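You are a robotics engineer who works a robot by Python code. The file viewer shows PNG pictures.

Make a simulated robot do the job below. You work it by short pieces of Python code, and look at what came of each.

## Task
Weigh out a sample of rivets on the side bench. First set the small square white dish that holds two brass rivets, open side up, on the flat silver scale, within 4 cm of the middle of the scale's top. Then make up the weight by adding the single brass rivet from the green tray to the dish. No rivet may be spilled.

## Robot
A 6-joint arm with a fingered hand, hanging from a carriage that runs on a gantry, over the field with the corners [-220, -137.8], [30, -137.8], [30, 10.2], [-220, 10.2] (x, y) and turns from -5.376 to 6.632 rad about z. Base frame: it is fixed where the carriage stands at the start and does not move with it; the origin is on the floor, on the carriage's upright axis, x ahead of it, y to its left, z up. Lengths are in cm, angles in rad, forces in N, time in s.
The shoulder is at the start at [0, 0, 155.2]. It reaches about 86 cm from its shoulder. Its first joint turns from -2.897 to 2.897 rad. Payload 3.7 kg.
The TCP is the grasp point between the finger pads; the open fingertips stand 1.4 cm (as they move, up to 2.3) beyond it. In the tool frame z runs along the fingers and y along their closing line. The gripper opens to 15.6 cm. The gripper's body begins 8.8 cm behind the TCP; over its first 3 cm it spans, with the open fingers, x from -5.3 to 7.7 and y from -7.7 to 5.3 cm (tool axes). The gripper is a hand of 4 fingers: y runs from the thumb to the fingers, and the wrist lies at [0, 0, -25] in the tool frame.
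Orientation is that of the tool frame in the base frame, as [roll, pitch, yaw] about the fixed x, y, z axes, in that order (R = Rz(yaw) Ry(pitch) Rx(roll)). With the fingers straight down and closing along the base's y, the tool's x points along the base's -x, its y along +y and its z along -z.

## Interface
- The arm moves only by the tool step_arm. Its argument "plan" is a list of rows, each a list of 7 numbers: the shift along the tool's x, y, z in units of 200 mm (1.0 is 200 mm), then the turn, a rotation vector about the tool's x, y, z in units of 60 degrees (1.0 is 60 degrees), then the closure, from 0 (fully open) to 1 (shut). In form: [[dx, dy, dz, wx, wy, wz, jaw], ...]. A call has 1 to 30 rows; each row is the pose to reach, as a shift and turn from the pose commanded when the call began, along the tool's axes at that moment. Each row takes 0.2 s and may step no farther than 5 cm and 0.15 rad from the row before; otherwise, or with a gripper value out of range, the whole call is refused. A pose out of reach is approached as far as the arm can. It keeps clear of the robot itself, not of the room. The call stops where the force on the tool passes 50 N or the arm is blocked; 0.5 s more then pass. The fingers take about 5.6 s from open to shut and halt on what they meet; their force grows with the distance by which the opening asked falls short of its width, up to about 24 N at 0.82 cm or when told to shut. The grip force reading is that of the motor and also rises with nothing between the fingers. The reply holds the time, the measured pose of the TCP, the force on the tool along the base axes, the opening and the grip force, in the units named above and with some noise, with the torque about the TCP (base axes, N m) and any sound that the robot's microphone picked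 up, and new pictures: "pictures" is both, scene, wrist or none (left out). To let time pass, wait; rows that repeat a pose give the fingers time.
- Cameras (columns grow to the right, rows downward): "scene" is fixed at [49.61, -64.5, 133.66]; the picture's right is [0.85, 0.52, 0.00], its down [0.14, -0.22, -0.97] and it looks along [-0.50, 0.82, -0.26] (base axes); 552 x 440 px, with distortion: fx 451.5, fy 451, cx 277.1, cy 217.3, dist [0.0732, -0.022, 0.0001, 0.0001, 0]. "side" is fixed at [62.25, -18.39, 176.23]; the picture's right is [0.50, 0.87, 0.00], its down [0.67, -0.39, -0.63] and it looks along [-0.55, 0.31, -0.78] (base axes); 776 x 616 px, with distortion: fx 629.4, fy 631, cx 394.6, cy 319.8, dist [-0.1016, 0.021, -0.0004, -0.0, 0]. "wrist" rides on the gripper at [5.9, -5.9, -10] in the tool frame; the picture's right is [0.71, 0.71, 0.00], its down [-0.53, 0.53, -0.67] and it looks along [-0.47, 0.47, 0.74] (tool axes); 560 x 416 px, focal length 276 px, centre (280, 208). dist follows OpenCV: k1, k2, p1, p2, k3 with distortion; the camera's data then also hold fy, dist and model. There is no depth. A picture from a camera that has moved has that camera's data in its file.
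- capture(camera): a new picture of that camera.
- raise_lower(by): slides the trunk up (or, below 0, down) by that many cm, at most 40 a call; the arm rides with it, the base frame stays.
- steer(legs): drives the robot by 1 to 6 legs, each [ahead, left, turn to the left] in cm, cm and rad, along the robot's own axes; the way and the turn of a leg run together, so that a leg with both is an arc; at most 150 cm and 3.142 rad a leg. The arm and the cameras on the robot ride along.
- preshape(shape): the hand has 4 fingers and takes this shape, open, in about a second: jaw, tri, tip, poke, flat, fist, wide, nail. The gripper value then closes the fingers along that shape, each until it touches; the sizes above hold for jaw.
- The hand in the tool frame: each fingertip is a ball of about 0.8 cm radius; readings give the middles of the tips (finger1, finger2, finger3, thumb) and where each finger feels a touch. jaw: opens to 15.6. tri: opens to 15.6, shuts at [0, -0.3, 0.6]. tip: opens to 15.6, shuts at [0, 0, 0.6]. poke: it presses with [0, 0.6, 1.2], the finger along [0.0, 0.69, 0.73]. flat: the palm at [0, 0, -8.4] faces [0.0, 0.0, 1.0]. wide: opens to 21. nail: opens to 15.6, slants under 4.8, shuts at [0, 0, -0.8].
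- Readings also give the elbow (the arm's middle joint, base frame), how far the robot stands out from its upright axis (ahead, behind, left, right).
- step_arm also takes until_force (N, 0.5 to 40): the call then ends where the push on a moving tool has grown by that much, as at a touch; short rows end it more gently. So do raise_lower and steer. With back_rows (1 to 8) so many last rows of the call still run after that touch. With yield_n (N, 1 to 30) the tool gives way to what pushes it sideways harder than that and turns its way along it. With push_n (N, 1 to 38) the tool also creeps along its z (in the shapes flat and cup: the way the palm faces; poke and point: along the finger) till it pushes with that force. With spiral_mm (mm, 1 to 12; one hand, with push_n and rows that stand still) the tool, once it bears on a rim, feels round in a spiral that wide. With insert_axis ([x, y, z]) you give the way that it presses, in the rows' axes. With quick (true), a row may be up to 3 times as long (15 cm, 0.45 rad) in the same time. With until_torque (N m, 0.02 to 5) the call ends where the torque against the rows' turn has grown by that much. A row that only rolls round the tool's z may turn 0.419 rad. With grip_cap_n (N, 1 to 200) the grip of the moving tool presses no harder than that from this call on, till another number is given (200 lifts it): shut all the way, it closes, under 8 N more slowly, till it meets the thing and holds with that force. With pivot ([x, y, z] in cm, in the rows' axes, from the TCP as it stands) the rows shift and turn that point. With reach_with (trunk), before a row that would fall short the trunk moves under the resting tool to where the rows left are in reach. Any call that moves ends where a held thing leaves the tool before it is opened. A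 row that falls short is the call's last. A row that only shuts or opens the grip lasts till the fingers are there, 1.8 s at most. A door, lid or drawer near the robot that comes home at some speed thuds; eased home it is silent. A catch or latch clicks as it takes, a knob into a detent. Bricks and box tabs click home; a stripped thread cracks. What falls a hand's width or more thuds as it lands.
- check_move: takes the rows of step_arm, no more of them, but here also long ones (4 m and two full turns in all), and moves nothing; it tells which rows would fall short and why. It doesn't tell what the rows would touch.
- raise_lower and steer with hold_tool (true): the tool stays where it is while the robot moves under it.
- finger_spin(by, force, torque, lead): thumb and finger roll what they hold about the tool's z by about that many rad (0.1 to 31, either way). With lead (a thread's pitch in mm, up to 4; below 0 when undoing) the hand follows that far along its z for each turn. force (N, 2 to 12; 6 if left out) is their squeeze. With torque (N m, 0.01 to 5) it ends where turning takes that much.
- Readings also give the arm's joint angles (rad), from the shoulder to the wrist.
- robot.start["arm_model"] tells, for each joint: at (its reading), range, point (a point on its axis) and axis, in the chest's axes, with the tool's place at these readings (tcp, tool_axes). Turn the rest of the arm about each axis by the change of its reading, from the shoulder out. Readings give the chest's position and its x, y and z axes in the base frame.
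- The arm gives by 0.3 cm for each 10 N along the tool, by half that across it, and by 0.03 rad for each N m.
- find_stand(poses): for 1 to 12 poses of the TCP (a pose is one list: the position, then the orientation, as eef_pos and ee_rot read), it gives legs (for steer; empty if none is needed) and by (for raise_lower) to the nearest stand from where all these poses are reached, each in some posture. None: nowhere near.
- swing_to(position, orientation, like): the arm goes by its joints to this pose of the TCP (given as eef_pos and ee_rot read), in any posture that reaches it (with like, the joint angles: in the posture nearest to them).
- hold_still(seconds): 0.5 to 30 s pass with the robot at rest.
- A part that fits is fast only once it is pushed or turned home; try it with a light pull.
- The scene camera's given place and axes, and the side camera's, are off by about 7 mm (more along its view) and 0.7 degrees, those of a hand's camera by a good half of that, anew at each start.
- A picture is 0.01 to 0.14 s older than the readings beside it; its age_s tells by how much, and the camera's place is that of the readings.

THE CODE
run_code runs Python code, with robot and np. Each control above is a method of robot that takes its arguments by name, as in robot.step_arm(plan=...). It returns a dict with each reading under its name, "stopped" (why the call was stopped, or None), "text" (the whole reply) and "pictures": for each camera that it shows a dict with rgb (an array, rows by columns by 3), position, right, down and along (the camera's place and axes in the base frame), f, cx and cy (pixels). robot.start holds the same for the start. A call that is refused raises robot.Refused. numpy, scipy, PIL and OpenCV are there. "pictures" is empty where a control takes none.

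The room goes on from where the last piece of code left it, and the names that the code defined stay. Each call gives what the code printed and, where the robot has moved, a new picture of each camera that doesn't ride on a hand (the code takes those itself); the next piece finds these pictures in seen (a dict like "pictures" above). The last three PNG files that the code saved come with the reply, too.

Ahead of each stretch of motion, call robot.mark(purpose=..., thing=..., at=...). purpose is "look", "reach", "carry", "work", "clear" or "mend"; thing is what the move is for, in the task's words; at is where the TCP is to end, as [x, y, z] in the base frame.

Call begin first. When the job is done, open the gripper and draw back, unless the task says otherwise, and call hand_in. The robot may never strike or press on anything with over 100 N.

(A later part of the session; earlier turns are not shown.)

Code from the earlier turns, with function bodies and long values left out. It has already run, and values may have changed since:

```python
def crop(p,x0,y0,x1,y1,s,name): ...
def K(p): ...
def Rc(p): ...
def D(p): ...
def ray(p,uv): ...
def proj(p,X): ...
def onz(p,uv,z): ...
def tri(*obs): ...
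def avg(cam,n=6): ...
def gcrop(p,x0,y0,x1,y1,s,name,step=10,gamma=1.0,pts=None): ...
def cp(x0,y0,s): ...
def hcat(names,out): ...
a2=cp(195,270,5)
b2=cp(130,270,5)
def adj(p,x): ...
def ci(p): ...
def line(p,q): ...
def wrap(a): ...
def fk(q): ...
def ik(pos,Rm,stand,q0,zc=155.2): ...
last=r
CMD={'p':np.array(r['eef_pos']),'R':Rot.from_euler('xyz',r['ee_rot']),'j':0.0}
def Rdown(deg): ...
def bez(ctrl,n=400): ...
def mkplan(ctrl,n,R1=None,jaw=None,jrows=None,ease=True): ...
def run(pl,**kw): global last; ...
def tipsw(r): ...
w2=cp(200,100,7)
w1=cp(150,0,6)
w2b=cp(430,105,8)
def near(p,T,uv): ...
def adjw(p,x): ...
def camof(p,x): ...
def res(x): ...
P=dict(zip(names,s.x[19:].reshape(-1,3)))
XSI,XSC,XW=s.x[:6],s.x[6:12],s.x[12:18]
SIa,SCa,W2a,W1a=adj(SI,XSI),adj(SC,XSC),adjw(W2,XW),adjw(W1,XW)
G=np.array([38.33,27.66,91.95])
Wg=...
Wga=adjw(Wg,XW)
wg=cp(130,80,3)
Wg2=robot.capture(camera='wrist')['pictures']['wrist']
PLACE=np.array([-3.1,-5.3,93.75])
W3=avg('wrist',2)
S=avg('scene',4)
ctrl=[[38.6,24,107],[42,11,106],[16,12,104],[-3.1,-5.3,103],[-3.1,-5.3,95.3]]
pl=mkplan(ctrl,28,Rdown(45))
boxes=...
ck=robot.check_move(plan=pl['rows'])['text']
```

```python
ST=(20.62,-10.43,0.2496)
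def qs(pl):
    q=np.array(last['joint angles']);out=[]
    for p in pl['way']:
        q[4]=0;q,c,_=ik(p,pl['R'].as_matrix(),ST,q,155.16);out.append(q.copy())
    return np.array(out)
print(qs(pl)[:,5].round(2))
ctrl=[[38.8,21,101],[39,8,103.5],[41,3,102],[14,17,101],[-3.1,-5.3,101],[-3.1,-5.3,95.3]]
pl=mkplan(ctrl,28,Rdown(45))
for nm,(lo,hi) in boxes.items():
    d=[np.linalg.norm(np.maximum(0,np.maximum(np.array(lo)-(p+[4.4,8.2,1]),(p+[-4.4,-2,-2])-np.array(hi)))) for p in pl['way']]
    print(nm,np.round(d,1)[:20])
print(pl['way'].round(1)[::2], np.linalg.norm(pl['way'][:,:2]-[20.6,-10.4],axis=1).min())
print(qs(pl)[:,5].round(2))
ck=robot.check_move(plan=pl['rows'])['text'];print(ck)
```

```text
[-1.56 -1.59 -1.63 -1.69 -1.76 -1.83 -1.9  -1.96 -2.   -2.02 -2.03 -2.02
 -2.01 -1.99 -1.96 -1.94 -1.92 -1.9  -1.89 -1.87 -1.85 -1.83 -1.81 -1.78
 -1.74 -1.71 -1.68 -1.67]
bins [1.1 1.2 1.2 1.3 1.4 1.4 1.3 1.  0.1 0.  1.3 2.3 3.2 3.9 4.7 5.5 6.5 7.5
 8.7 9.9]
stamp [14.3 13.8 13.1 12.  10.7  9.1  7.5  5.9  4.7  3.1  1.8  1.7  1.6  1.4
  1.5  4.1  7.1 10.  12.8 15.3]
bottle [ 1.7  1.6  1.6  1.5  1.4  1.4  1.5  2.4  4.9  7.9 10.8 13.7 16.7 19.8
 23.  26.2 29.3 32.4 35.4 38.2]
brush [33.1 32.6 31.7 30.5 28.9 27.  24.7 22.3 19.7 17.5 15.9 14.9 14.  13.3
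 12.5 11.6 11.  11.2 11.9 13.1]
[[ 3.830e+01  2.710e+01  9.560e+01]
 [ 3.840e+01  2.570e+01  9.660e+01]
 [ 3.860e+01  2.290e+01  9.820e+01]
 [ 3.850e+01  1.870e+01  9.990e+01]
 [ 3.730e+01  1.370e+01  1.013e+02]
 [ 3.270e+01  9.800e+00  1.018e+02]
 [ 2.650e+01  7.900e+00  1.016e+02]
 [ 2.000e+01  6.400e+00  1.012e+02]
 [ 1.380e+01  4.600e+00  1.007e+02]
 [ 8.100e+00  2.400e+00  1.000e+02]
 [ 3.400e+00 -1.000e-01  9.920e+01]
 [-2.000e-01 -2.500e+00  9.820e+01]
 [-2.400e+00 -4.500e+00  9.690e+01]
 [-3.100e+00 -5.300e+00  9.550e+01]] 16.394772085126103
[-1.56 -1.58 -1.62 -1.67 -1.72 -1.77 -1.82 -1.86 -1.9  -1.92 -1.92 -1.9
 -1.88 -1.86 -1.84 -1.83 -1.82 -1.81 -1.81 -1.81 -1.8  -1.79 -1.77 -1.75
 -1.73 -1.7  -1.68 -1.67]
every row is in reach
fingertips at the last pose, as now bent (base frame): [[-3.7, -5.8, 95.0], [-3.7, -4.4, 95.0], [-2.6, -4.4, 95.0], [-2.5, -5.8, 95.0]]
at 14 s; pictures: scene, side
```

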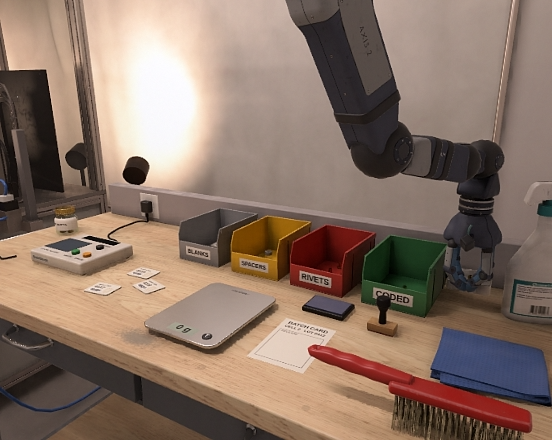

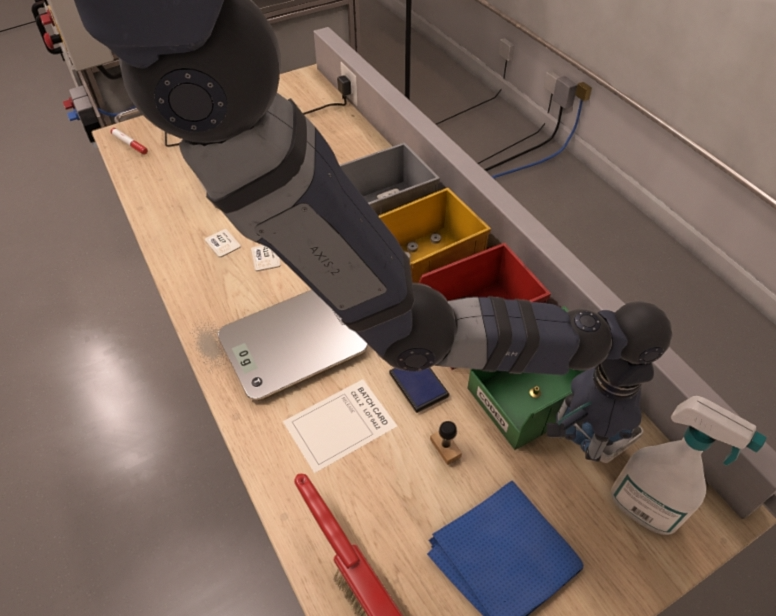

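```python
ctrl=[[38.9,21,103],[39,8,105],[43,1,103.5],[14,17,102],[-3.1,-5.3,101],[-3.1,-5.3,95.3]]
pl=mkplan(ctrl,29,Rdown(45))
ok=True
for nm,(lo,hi) in boxes.items():
    d=[np.linalg.norm(np.maximum(0,np.maximum(np.array(lo)-(p+[4.4,8.2,1]),(p+[-4.4,-2,-2])-np.array(hi)))) for p in pl['way']]
    print(nm,np.round(d,1)[:20]); ok&=min(d)>=1.0
print(qs(pl)[:,5].round(2))
ck=robot.check_move(plan=pl['rows'])['text'];print(ck)
if ok and ck.startswith('every row'):
    robot.mark(purpose='carry',thing='small square white dish',at=PLACE.tolist())
    r=run(pl)
    W4=avg('wrist',2); gcrop(W4,0,0,560,416,2,'a.png',step=50,gamma=.9)
    S=avg('scene',3); gcrop(adj(S,XSC),130,230,300,360,6,'c.png',gamma=.8)
```

```text
bins [1.1 1.2 1.2 1.3 1.4 1.5 1.5 1.4 1.1 0.9 1.5 2.6 3.4 4.1 4.8 5.5 6.3 7.1
 8.1 9.2]
stamp [14.3 14.  13.3 12.4 11.2  9.8  8.3  7.   6.   5.2  3.8  3.1  2.9  2.6
  2.3  2.5  5.   7.8 10.6 13.2]
bottle [ 1.7  1.6  1.6  1.5  1.4  1.3  1.3  1.4  3.5  6.4  9.3 12.1 14.9 17.9
 20.9 24.  27.1 30.2 33.1 36. ]
brush [33.1 32.7 32.  30.9 29.5 27.7 25.7 23.4 20.9 18.4 16.4 15.  14.1 13.3
 12.5 11.8 11.  10.6 11.  11.9]
[-1.56 -1.58 -1.62 -1.67 -1.73 -1.78 -1.84 -1.89 -1.93 -1.96 -1.97 -1.96
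 -1.94 -1.92 -1.89 -1.87 -1.85 -1.84 -1.83 -1.83 -1.82 -1.81 -1.79 -1.78
 -1.75 -1.73 -1.7  -1.68 -1.67]
every row is in reach
fingertips at the last pose, as now bent (base frame): [[-3.7, -5.8, 95.0], [-3.7, -4.4, 95.0], [-2.6, -4.4, 95.0], [-2.5, -5.8, 95.0]]
at 14 s; pictures: scene, side
```

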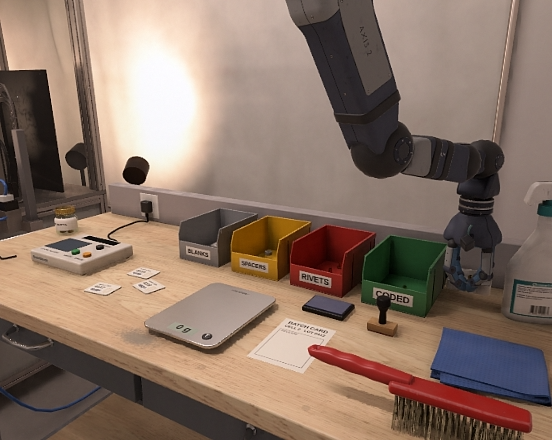

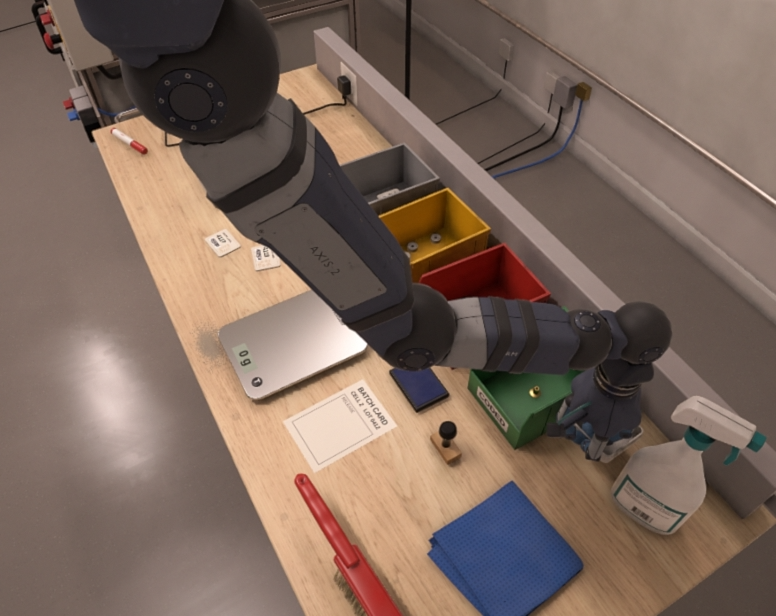

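```python
ctrl=[[38.8,21,103],[38.6,5,105.3],[44,0,103.5],[14,20,102],[-3.1,-5.3,101],[-3.1,-5.3,95.3]]
pl=mkplan(ctrl,29,Rdown(45))
ok=True
for nm,(lo,hi) in boxes.items():
    d=[np.linalg.norm(np.maximum(0,np.maximum(np.array(lo)-(p+[4.4,8.2,1]),(p+[-4.4,-2,-2])-np.array(hi)))) for p in pl['way']]
    print(nm,round(min(d),2)); ok&=min(d)>=1.0
ck=robot.check_move(plan=pl['rows'])['text'];print(ck)
if ok and ck.startswith('every row'):
    robot.mark(purpose='carry',thing='small square white dish',at=PLACE.tolist())
    r=run(pl)
    W4=avg('wrist',2); gcrop(W4,0,0,560,416,2,'a.png',step=50,gamma=.9)
    S=avg('scene',3); gcrop(adj(S,XSC),130,230,300,360,6,'c.png',gamma=.8)
```

```text
bins 0.9
stamp 2.38
bottle 1.35
brush 11.14
every row is in reach
fingertips at the last pose, as now bent (base frame): [[-3.7, -5.8, 95.0], [-3.7, -4.4, 95.0], [-2.6, -4.4, 95.0], [-2.5, -5.8, 95.0]]
at 14 s; pictures: scene, side
```

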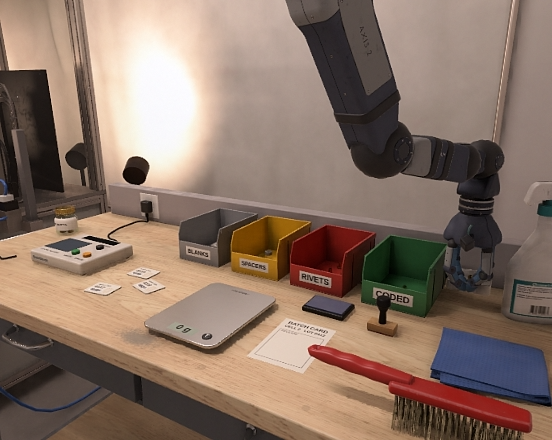

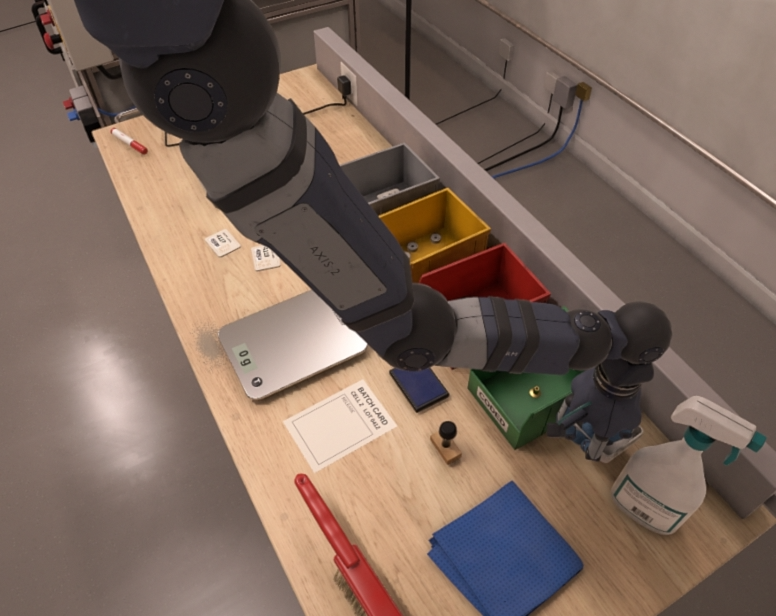

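```python
robot.mark(purpose='carry',thing='small square white dish',at=PLACE.tolist())
r=run(pl)
W4=avg('wrist',2); gcrop(W4,0,0,560,416,2,'a.png',step=50,gamma=.9)
S=avg('scene',3); gcrop(adj(S,XSC),130,230,300,360,6,'c.png',gamma=.8)
```

```text
t: 20.6
eef_pos: [-3.24, -5.3, 95.39]
ee_rot: [3.141, -0.002, -2.354]
contact_force: [-0.3, 0.4, -1.4]
wrist_torque: [-0.07, 0.01, -0.02]
finger_gap: 1.41
grip_force: 23.9
shape: jaw
fingertips: [[0.91, -0.14, 0.27], [-0.13, 0.92, 0.29], [-0.83, 0.11, 0.32], [0.01, -0.97, 0.32]]
touch: [[0.47, 0.26, 0.6], [0.12, 0.54, 0.43], [-0.51, -0.08, 0.47], [-0.28, -0.61, 0.23]]
joint angles: [-2.677, -0.175, 0.0, 1.848, 0.0, -1.672, 0.569]
elbow: [22.9, -10.98, 120.81]
joints allow a turn about the tool's z of: [2.443, -3.665]
trunk travel left (down, up): [-61.8, 6.1]
robot x, y, heading: [20.62, -10.43, 0.252]
stands out: [29.5, 27.1, 16.4, 9.4]
chest position: [20.62, -10.43, 155.16]
chest axes: [[0.969, 0.247, 0.0], [-0.247, 0.969, 0.0], [0.0, 0.0, 1.0]]
at 21 s; pictures: scene, side, a.png, c.png
```

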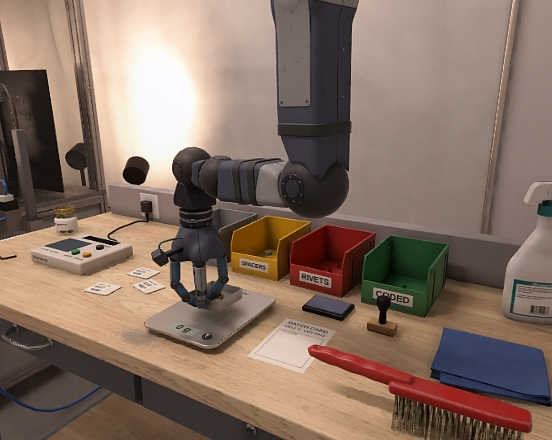

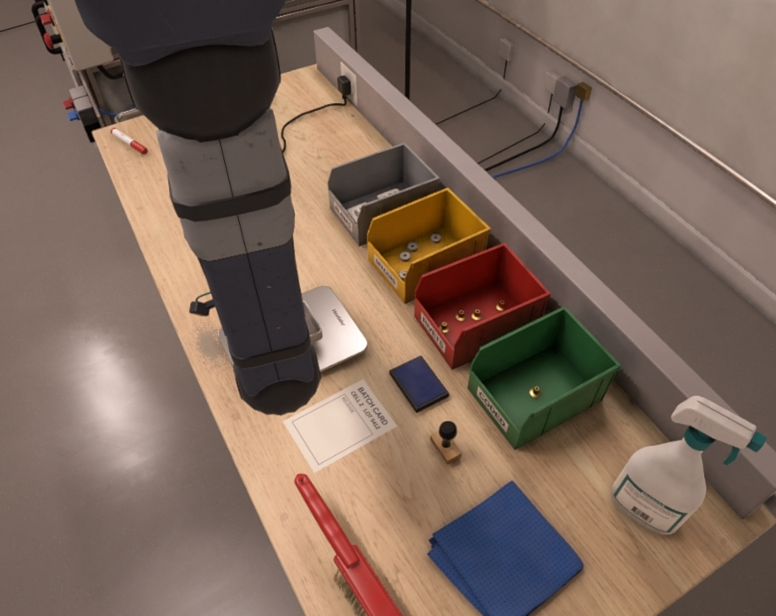

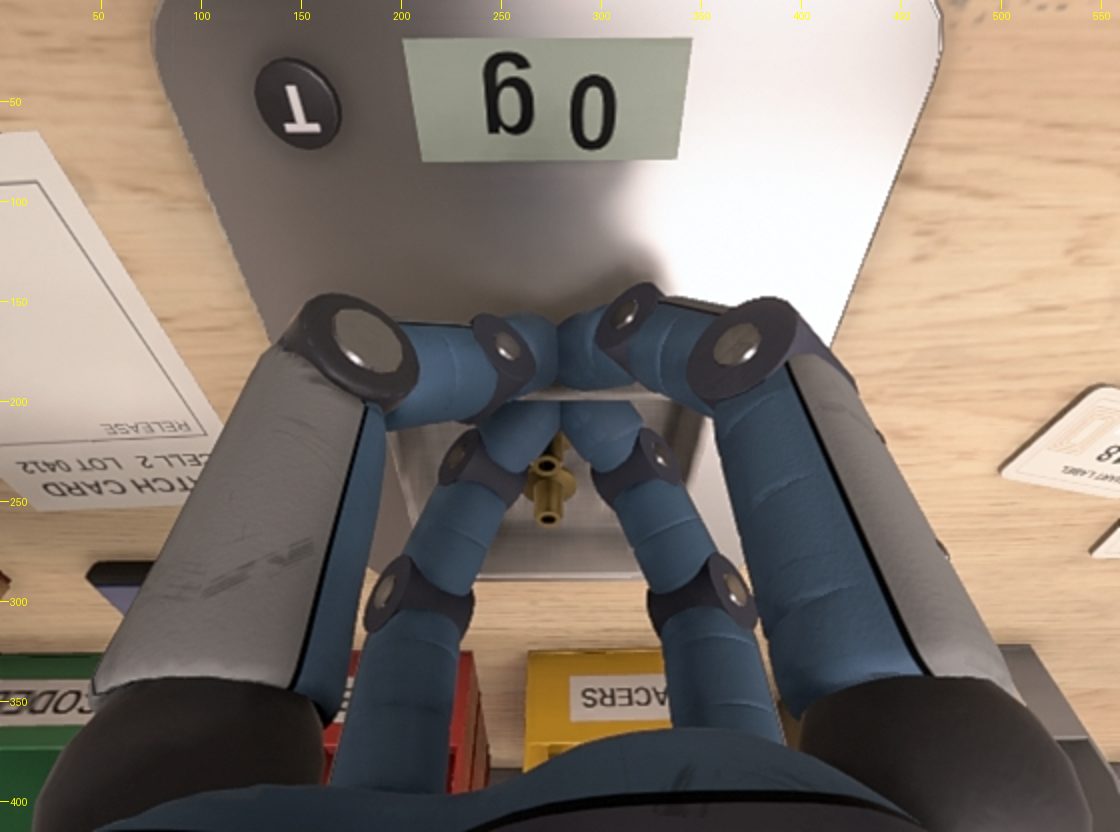

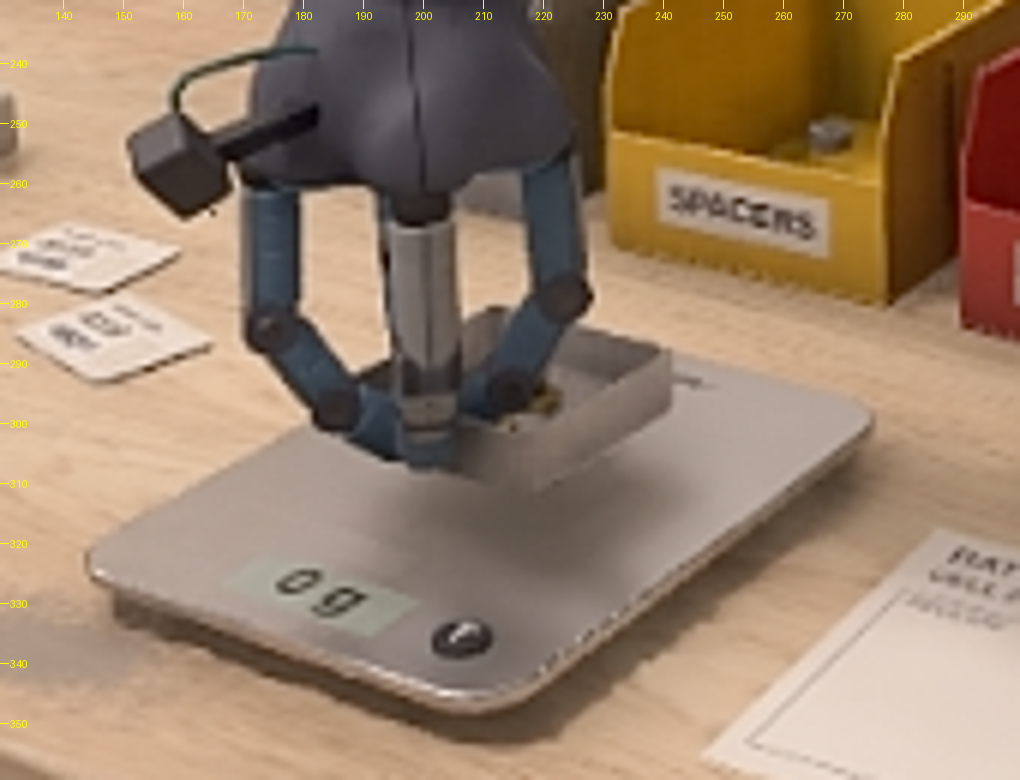

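```python
W4a=adjw(W4,XW);h=cp(0,0,2)
z0=tri((W4a,h(593,111)),(SIa,a2(243,417)),(SCa,b2(250,286)));print(z0,tri((W4a,h(298,104)),(SIa,a2(310,559)),(SCa,b2(385,331))))
zs=float(z0[0][2]); zt=zs+1.93-0.15; print(zt)
pl=mkplan([[-3.1,-5.45,zt]],7)
r=run(pl,until_force=3)
W5=avg('wrist',2); gcrop(W5,0,0,560,416,2,'a.png',step=50,gamma=.9)
S=avg('scene',3); gcrop(adj(S,XSC),130,230,300,360,6,'c.png',gamma=.8)
```

```text
(array([ -4.09, -10.34,  91.94]), [0.13, 0.13, 0.13]) (array([  2.37, -10.52,  92.08]), [0.09, 0.06, 0.12])
93.72
t: 22.5
eef_pos: [-3.24, -5.32, 93.85]
ee_rot: [3.141, -0.002, -2.354]
contact_force: [0.3, 1.0, -1.4]
wrist_torque: [-0.01, 0.02, 0.0]
finger_gap: 1.42
grip_force: 24.0
shape: jaw
fingertips: [[0.91, -0.14, 0.27], [-0.13, 0.92, 0.29], [-0.83, 0.11, 0.32], [0.01, -0.97, 0.32]]
touch: [[0.48, 0.16, 0.66], [0.1, 0.49, 0.5], [-0.53, -0.08, 0.36], [-0.22, -0.57, 0.32]]
joint angles: [-2.681, -0.171, 0.0, 1.787, 0.0, -1.614, 0.574]
elbow: [22.9, -10.81, 121.2]
joints allow a turn about the tool's z of: [2.618, -3.665]
trunk travel left (down, up): [-61.8, 6.1]
robot x, y, heading: [20.62, -10.43, 0.252]
stands out: [29.5, 27.2, 16.3, 9.4]
chest position: [20.62, -10.43, 155.16]
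chest axes: [[0.969, 0.247, 0.0], [-0.247, 0.969, 0.0], [0.0, 0.0, 1.0]]
at 23 s; pictures: scene, side, a.png, c.png
```

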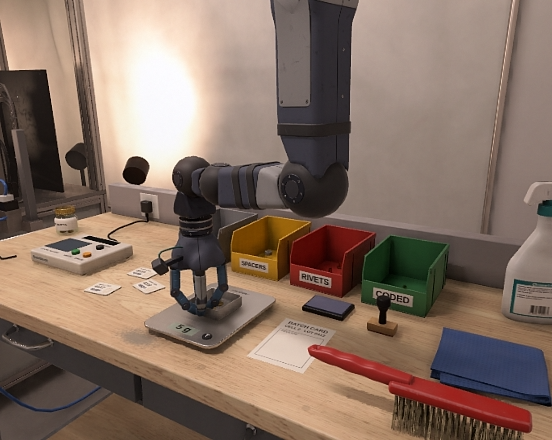

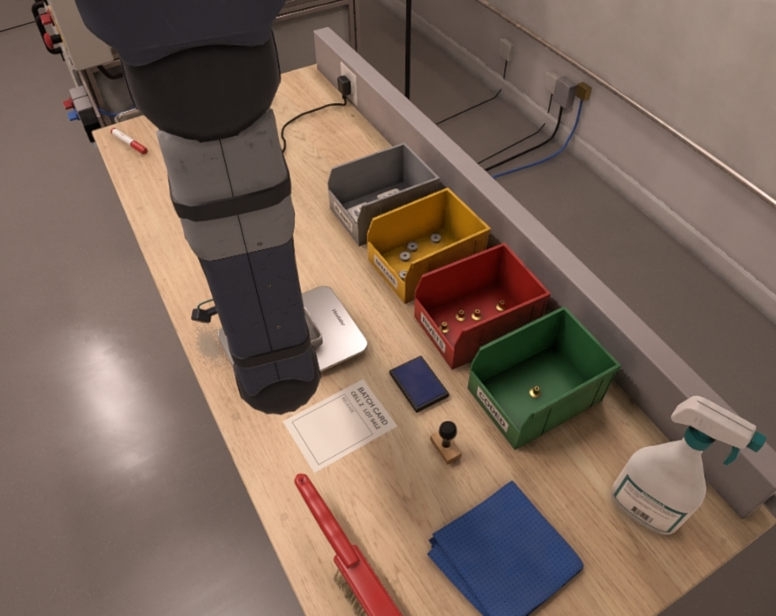

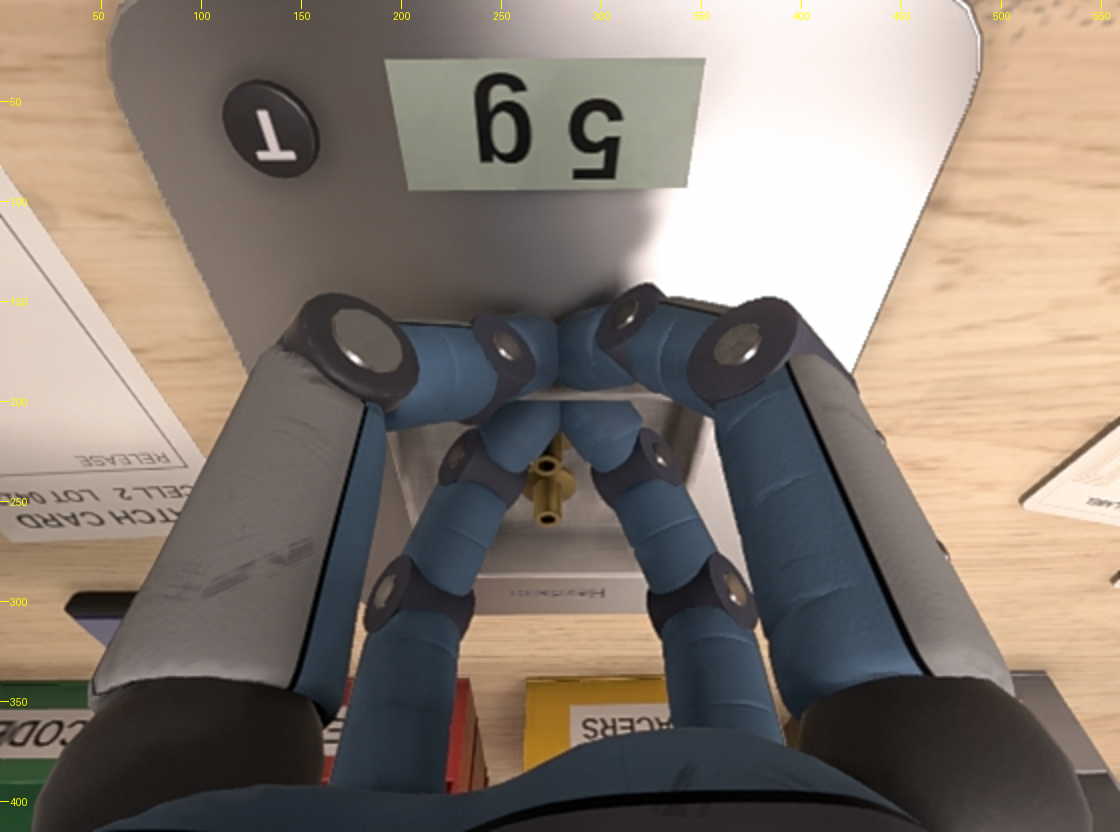

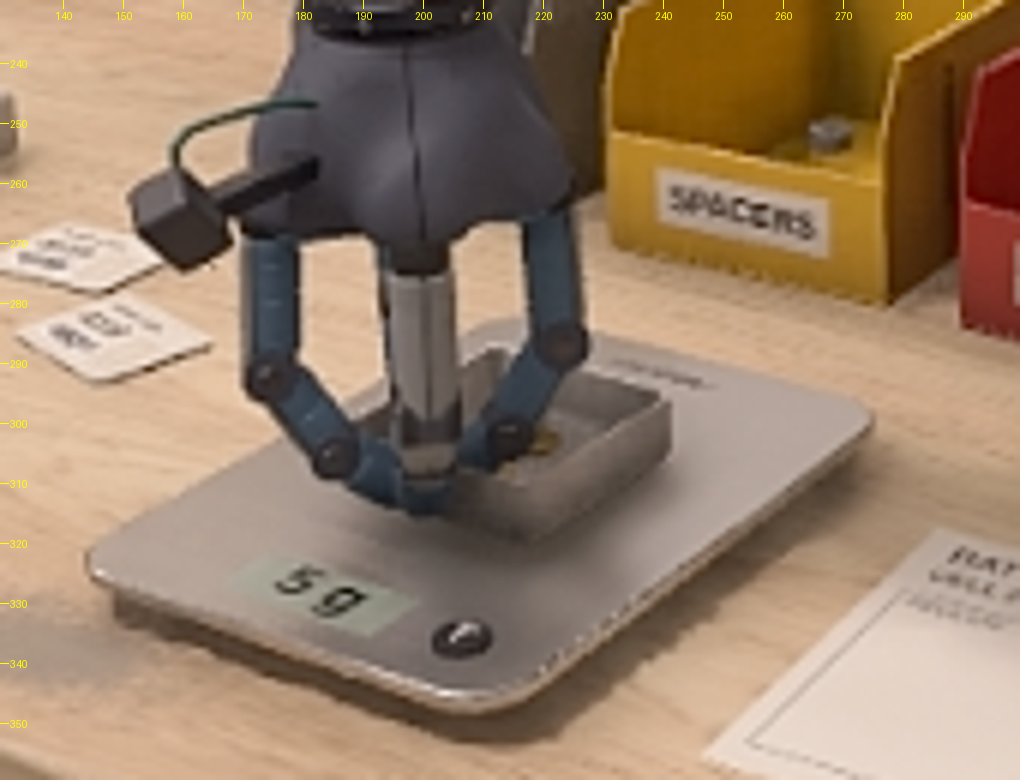

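```python
robot.mark(purpose='clear',thing='small square white dish',at=[-3.1,-5.45,97.7])
up=mkplan([CMD['p']+[0,0,4]],5,jaw=0.84)
for row in up['rows']: row[6]=0.84
up['rows']=[[0,0,0,0,0,0,0.84]]+up['rows']
r=run(up)
W6=avg('wrist',3); gcrop(W6,0,0,560,416,2,'a.png',step=50,gamma=.9)
RIV=np.array([25.93,28.0])
pl=mkplan([[2,0,104],[22,12,103.5],[25.9,20,104],[*RIV,105],[*RIV,97.5]],22)
print(pl['way'].round(1)); print(qs(pl)[:,5].round(2)); print(robot.check_move(plan=pl['rows'])['text'])
```

```text
t: 24.9
eef_pos: [-3.25, -5.25, 97.75]
ee_rot: [3.139, -0.002, -2.354]
contact_force: [0.6, 0.7, 0.2]
wrist_torque: [0.03, 0.0, 0.0]
finger_gap: 2.44
grip_force: 0.0
shape: jaw
fingertips: [[1.96, 0.08, 0.65], [-0.02, 2.01, 0.68], [-1.98, -0.03, 0.57], [0.06, -2.0, 0.71]]
joint angles: [-2.681, -0.175, 0.0, 1.939, -0.002, -1.761, 0.576]
elbow: [23.28, -11.12, 121.1]
joints allow a turn about the tool's z of: [2.443, -3.491]
trunk travel left (down, up): [-61.8, 6.1]
robot x, y, heading: [20.62, -10.43, 0.252]
stands out: [29.5, 27.7, 16.7, 9.4]
chest position: [20.62, -10.43, 155.16]
chest axes: [[0.969, 0.247, 0.0], [-0.247, 0.969, 0.0], [0.0, 0.0, 1.0]]
[[-2.900e+00 -5.300e+00  9.790e+01]
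 [-2.400e+00 -4.800e+00  9.840e+01]
 [-1.600e+00 -4.000e+00  9.910e+01]
 [-3.000e-01 -2.900e+00  9.980e+01]
 [ 1.300e+00 -1.600e+00  1.005e+02]
 [ 3.300e+00 -1.000e-01  1.012e+02]
 [ 5.400e+00  1.600e+00  1.018e+02]
 [ 7.800e+00  3.400e+00  1.022e+02]
 [ 1.020e+01  5.500e+00  1.027e+02]
 [ 1.270e+01  7.600e+00  1.030e+02]
 [ 1.520e+01  9.900e+00  1.033e+02]
 [ 1.760e+01  1.230e+01  1.035e+02]
 [ 1.980e+01  1.480e+01  1.036e+02]
 [ 2.170e+01  1.730e+01  1.036e+02]
 [ 2.340e+01  1.990e+01  1.035e+02]
 [ 2.460e+01  2.240e+01  1.032e+02]
 [ 2.540e+01  2.470e+01  1.026e+02]
 [ 2.580e+01  2.650e+01  1.014e+02]
 [ 2.590e+01  2.750e+01  1.000e+02]
 [ 2.590e+01  2.790e+01  9.870e+01]
 [ 2.590e+01  2.800e+01  9.780e+01]
 [ 2.590e+01  2.800e+01  9.750e+01]]
[-1.77 -1.79 -1.81 -1.83 -1.86 -1.87 -1.89 -1.91 -1.92 -1.94 -1.96 -1.98
 -1.99 -1.99 -1.97 -1.95 -1.9  -1.84 -1.77 -1.72 -1.69 -1.68]
every row is in reach
fingertips at the last pose, as now bent (base frame): [[24.4, 26.7, 97.0], [24.4, 29.6, 97.0], [27.2, 29.6, 97.0], [27.2, 26.7, 96.9]]
at 25 s; pictures: scene, side, a.png
```

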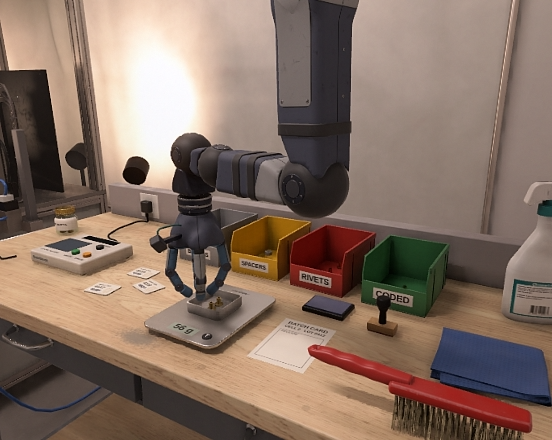

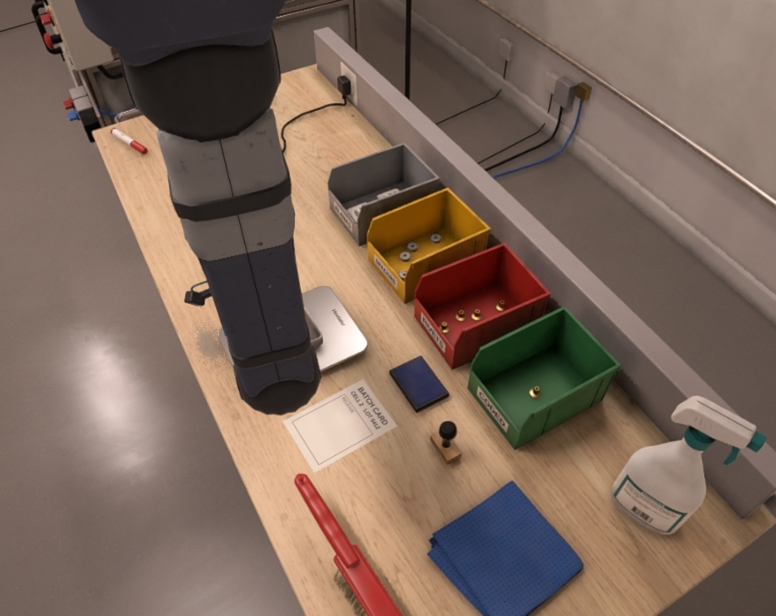

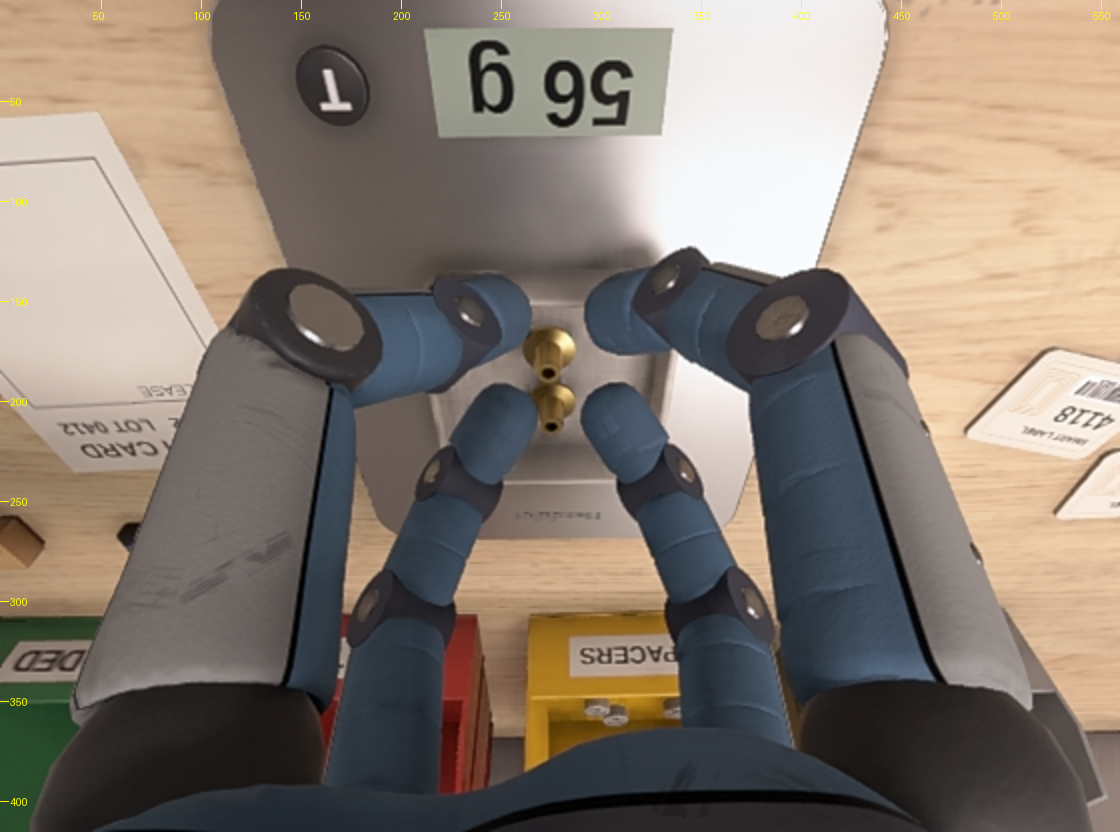

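```python
np.set_printoptions(suppress=True)
robot.mark(purpose='reach',thing='single brass rivet in the green tray',at=[25.93,28.0,92.0])
pl=mkplan([[2,0,104],[22,12,103.2],[25.9,20,103.6],[*RIV,104.5],[*RIV,96.5]],21)
r=run(pl)
r7=r
W7=avg('wrist',4); W7a=adjw(W7,XW); gcrop(W7,0,0,560,416,2,'a.png',step=50,gamma=.8)
gcrop(W7,220,100,340,230,8,'b.png',gamma=.8,pts=list(proj(W7a,tipsw(r)))+list(proj(W7a,[P['riv_top']])))
```

```text
t: 29.4
eef_pos: [25.74, 28.19, 96.61]
ee_rot: [3.141, -0.002, -2.354]
contact_force: [0.1, -0.2, -0.4]
wrist_torque: [0.01, -0.04, -0.03]
finger_gap: 2.44
grip_force: 0.0
shape: jaw
fingertips: [[1.96, 0.08, 0.65], [-0.02, 2.01, 0.68], [-1.98, -0.03, 0.57], [0.06, -2.0, 0.71]]
joint angles: [-1.196, 0.262, 0.0, 1.375, 0.04, -1.639, -0.953]
elbow: [22.32, 1.56, 123.28]
joints allow a turn about the tool's z of: [4.014, -2.094]
trunk travel left (down, up): [-61.8, 6.1]
robot x, y, heading: [20.62, -10.43, 0.252]
stands out: [29.5, 9.4, 42.0, 9.4]
chest position: [20.62, -10.43, 155.16]
chest axes: [[0.969, 0.247, 0.0], [-0.247, 0.969, 0.0], [0.0, 0.0, 1.0]]
at 29 s; pictures: scene, side, a.png, b.png
```

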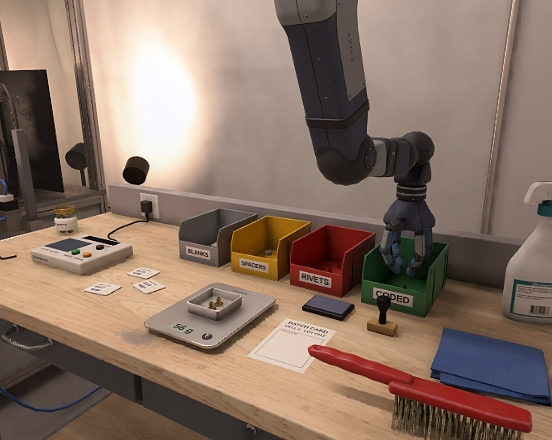

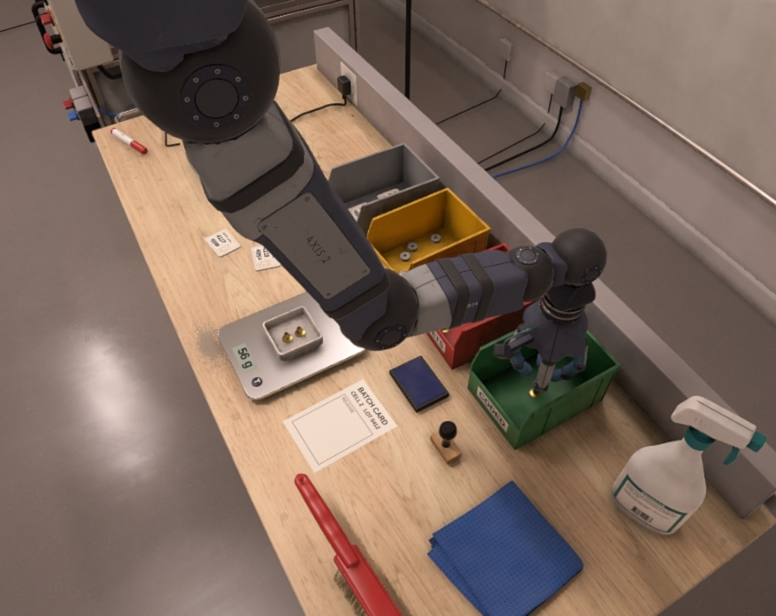

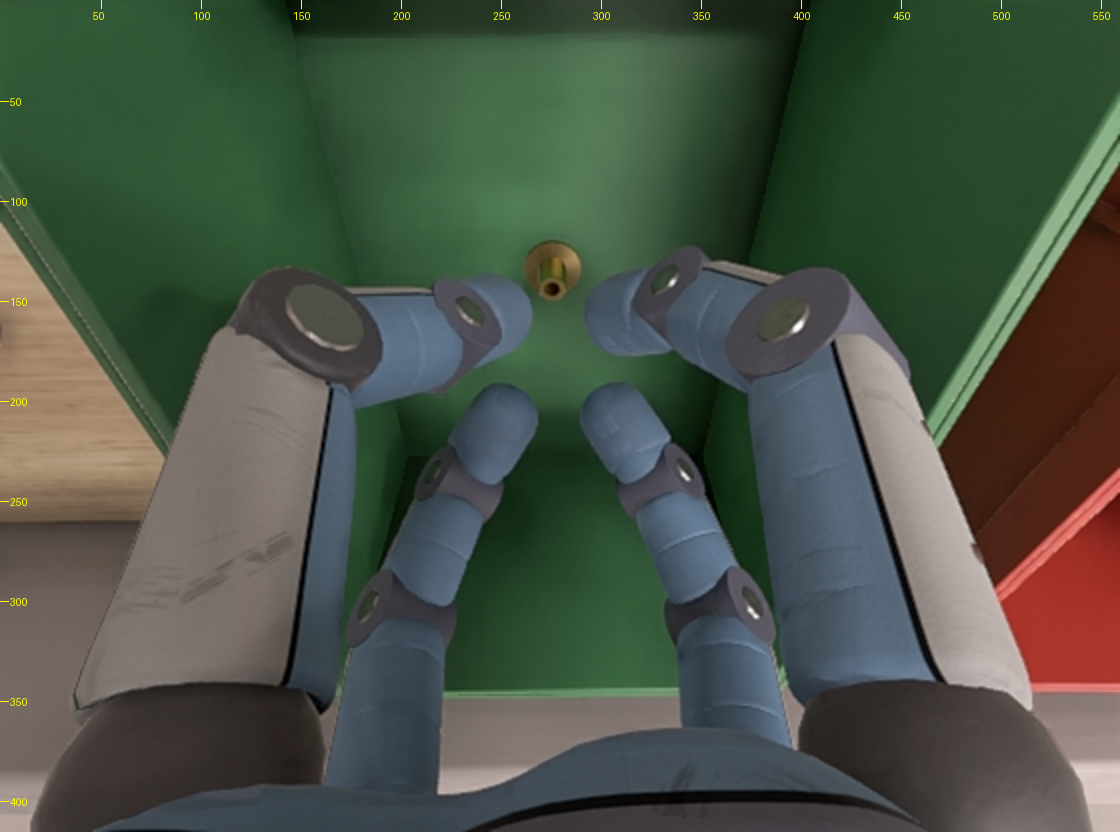

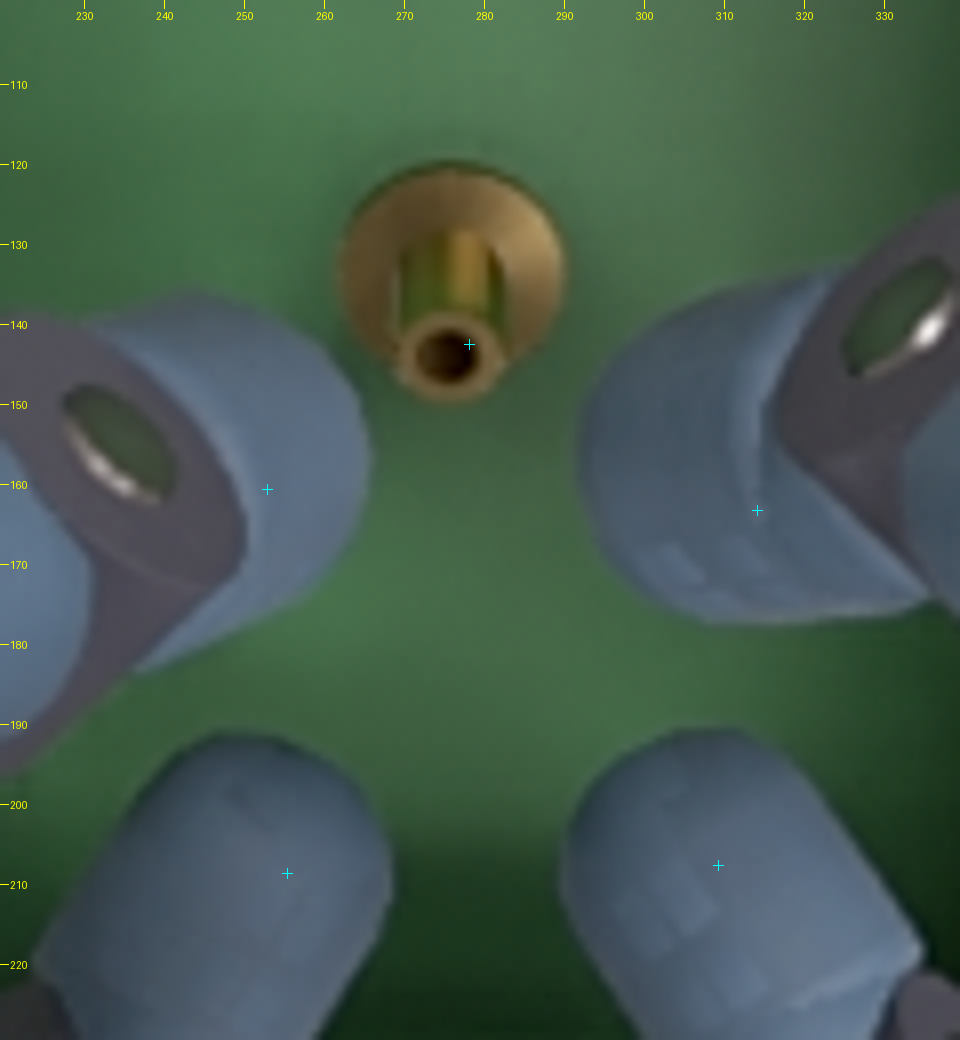

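```python
w7=cp(220,100,8)
X,e=tri((W7a,w7(449,357)),(W2a,w2b(1277-1080,241)));print(X,e,onz(W7a,w7(449,357),91.9),onz(W7a,w7(452,272),90.42))
tgt=np.r_[onz(W7a,w7(449,357),91.9)[:2],91.92]
OFF=CMD['p']-np.array(r7['eef_pos']);print(tgt,OFF)
robot.mark(purpose='reach',thing='single brass rivet in the green tray',at=tgt.round(2).tolist())
r=run(mkplan([tgt+OFF*[.8,.8,.7]],7),until_force=4)
W8=avg('wrist',3); W8a=adjw(W8,XW)
gcrop(W8,220,120,340,250,8,'b.png',gamma=.8,pts=list(proj(W8a,[r['eef_pos']])))
```

```text
[26.09 27.93 92.1 ] [0.05, 0.05] [26.08851711 28.10142239 91.9       ] [26.06554423 28.15962879 90.42      ]
[26.08851711 28.10142239 91.92      ] [ 0.19 -0.19 -0.11]
t: 32.0
eef_pos: [26.16, 27.95, 91.9]
ee_rot: [3.141, -0.002, -2.354]
contact_force: [0.6, 0.1, 0.8]
wrist_torque: [0.0, -0.02, -0.03]
finger_gap: 2.44
grip_force: 0.0
shape: jaw
fingertips: [[1.96, 0.08, 0.65], [-0.02, 2.01, 0.68], [-1.98, -0.03, 0.57], [0.06, -2.0, 0.71]]
joint angles: [-1.175, 0.286, 0.0, 1.164, -0.024, -1.45, -0.909]
elbow: [22.53, 2.29, 123.48]
joints allow a turn about the tool's z of: [3.84, -2.094]
trunk travel left (down, up): [-61.8, 6.1]
robot x, y, heading: [20.62, -10.43, 0.252]
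stands out: [29.5, 9.4, 41.8, 9.4]
chest position: [20.62, -10.43, 155.16]
chest axes: [[0.969, 0.247, 0.0], [-0.247, 0.969, 0.0], [0.0, 0.0, 1.0]]
at 32 s; pictures: scene, side, b.png
```

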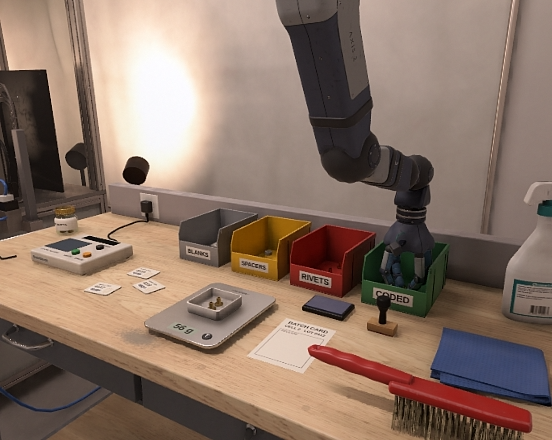

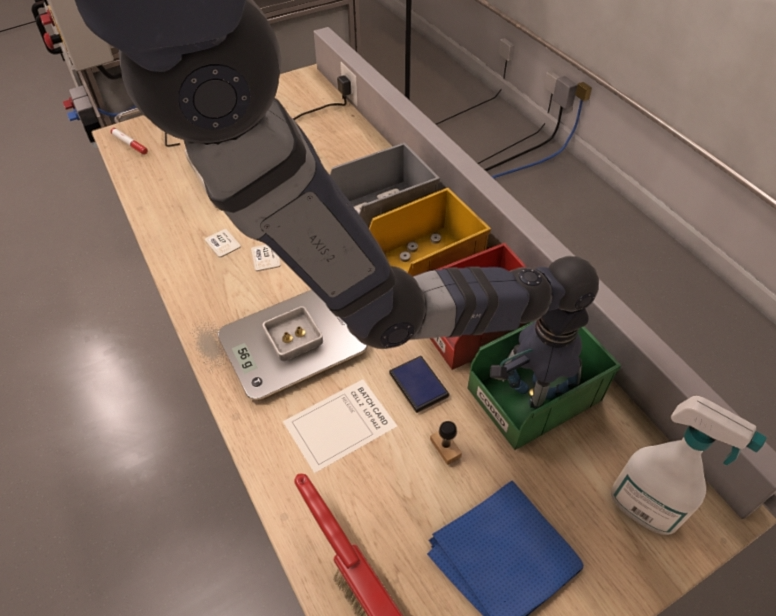

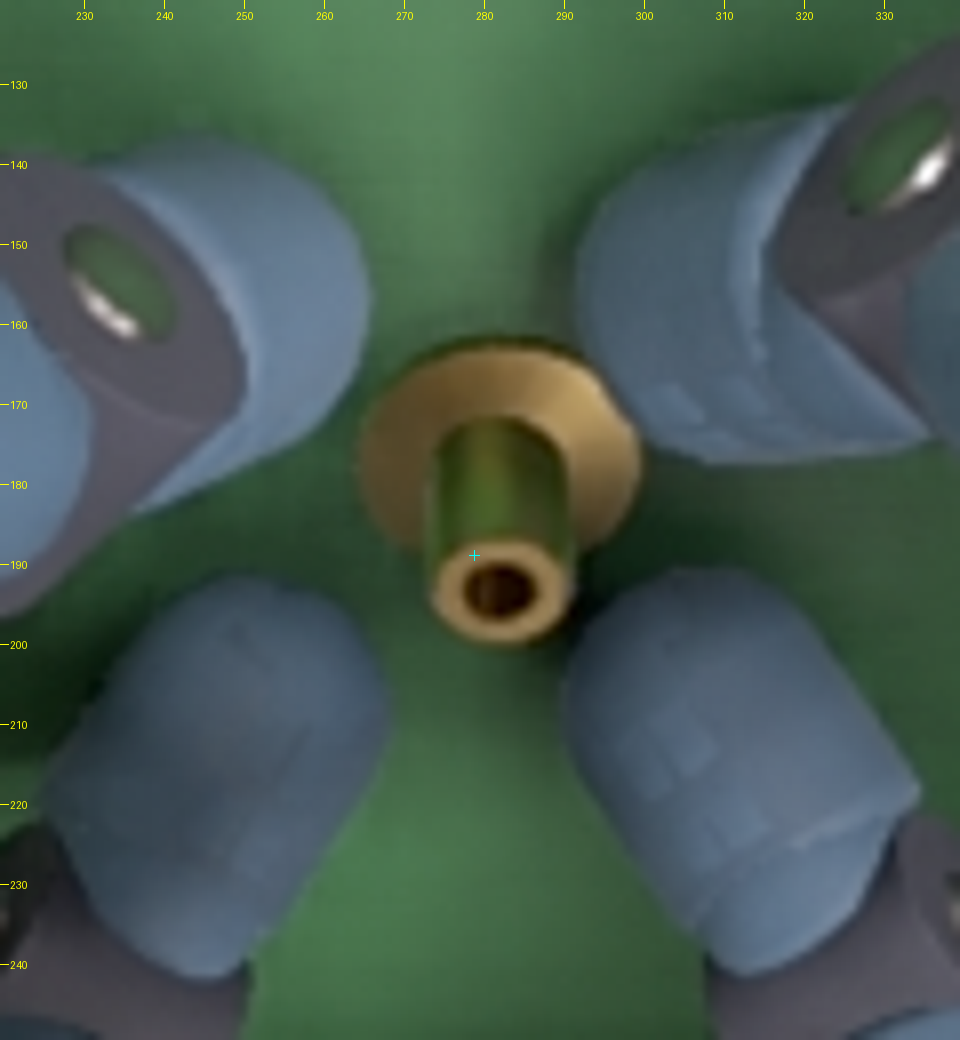

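```python
w8=cp(220,120,8)
X,e=tri((W7a,w7(449,357)),(W8a,w8(499,591)),(W2a,w2b(1277-1080,241)));print(X,e,onz(W8a,w8(499,591),91.95))
r=run(mkplan([CMD['p']+[-0.12,0.15,0]],6,jaw=1.0,jrows=(0,6)),grip_cap_n=10)
W9=avg('wrist',3); W9a=adjw(W9,XW)
gcrop(W9,220,120,340,250,8,'b.png',gamma=.8,pts=list(proj(W9a,[r['eef_pos']])))
S1=avg('side',4);S1a=adj(S1,XSI); gcrop(S1,250,295,340,370,10,'a.png',gamma=.9)
```

```text
[26.07 27.95 92.12] [0.03, 0.08, 0.09] [26.01334668 28.17927294 91.95      ]
t: 34.3
eef_pos: [25.97, 28.13, 91.9]
ee_rot: [3.141, -0.002, -2.354]
contact_force: [-0.7, -0.6, 0.5]
wrist_torque: [0.0, 0.0, -0.01]
finger_gap: 1.23
grip_force: 9.6
shape: jaw
fingertips: [[1.05, -0.09, 0.5], [-0.05, 1.04, 0.44], [-1.14, 0.01, 0.37], [-0.03, -0.99, 0.52]]
touch: [[0.75, -0.01, 0.94], [-0.05, 0.59, 0.77], [-0.77, 0.02, 1.02], [-0.05, -0.53, 0.46]]
joint angles: [-1.178, 0.291, 0.0, 1.157, -0.023, -1.449, -0.906]
elbow: [22.4, 2.63, 123.58]
joints allow a turn about the tool's z of: [3.84, -2.094]
trunk travel left (down, up): [-61.8, 6.1]
robot x, y, heading: [20.62, -10.43, 0.252]
stands out: [29.5, 9.4, 41.6, 9.4]
chest position: [20.62, -10.43, 155.16]
chest axes: [[0.969, 0.247, 0.0], [-0.247, 0.969, 0.0], [0.0, 0.0, 1.0]]
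at 34 s; pictures: scene, side, b.png, a.png
```

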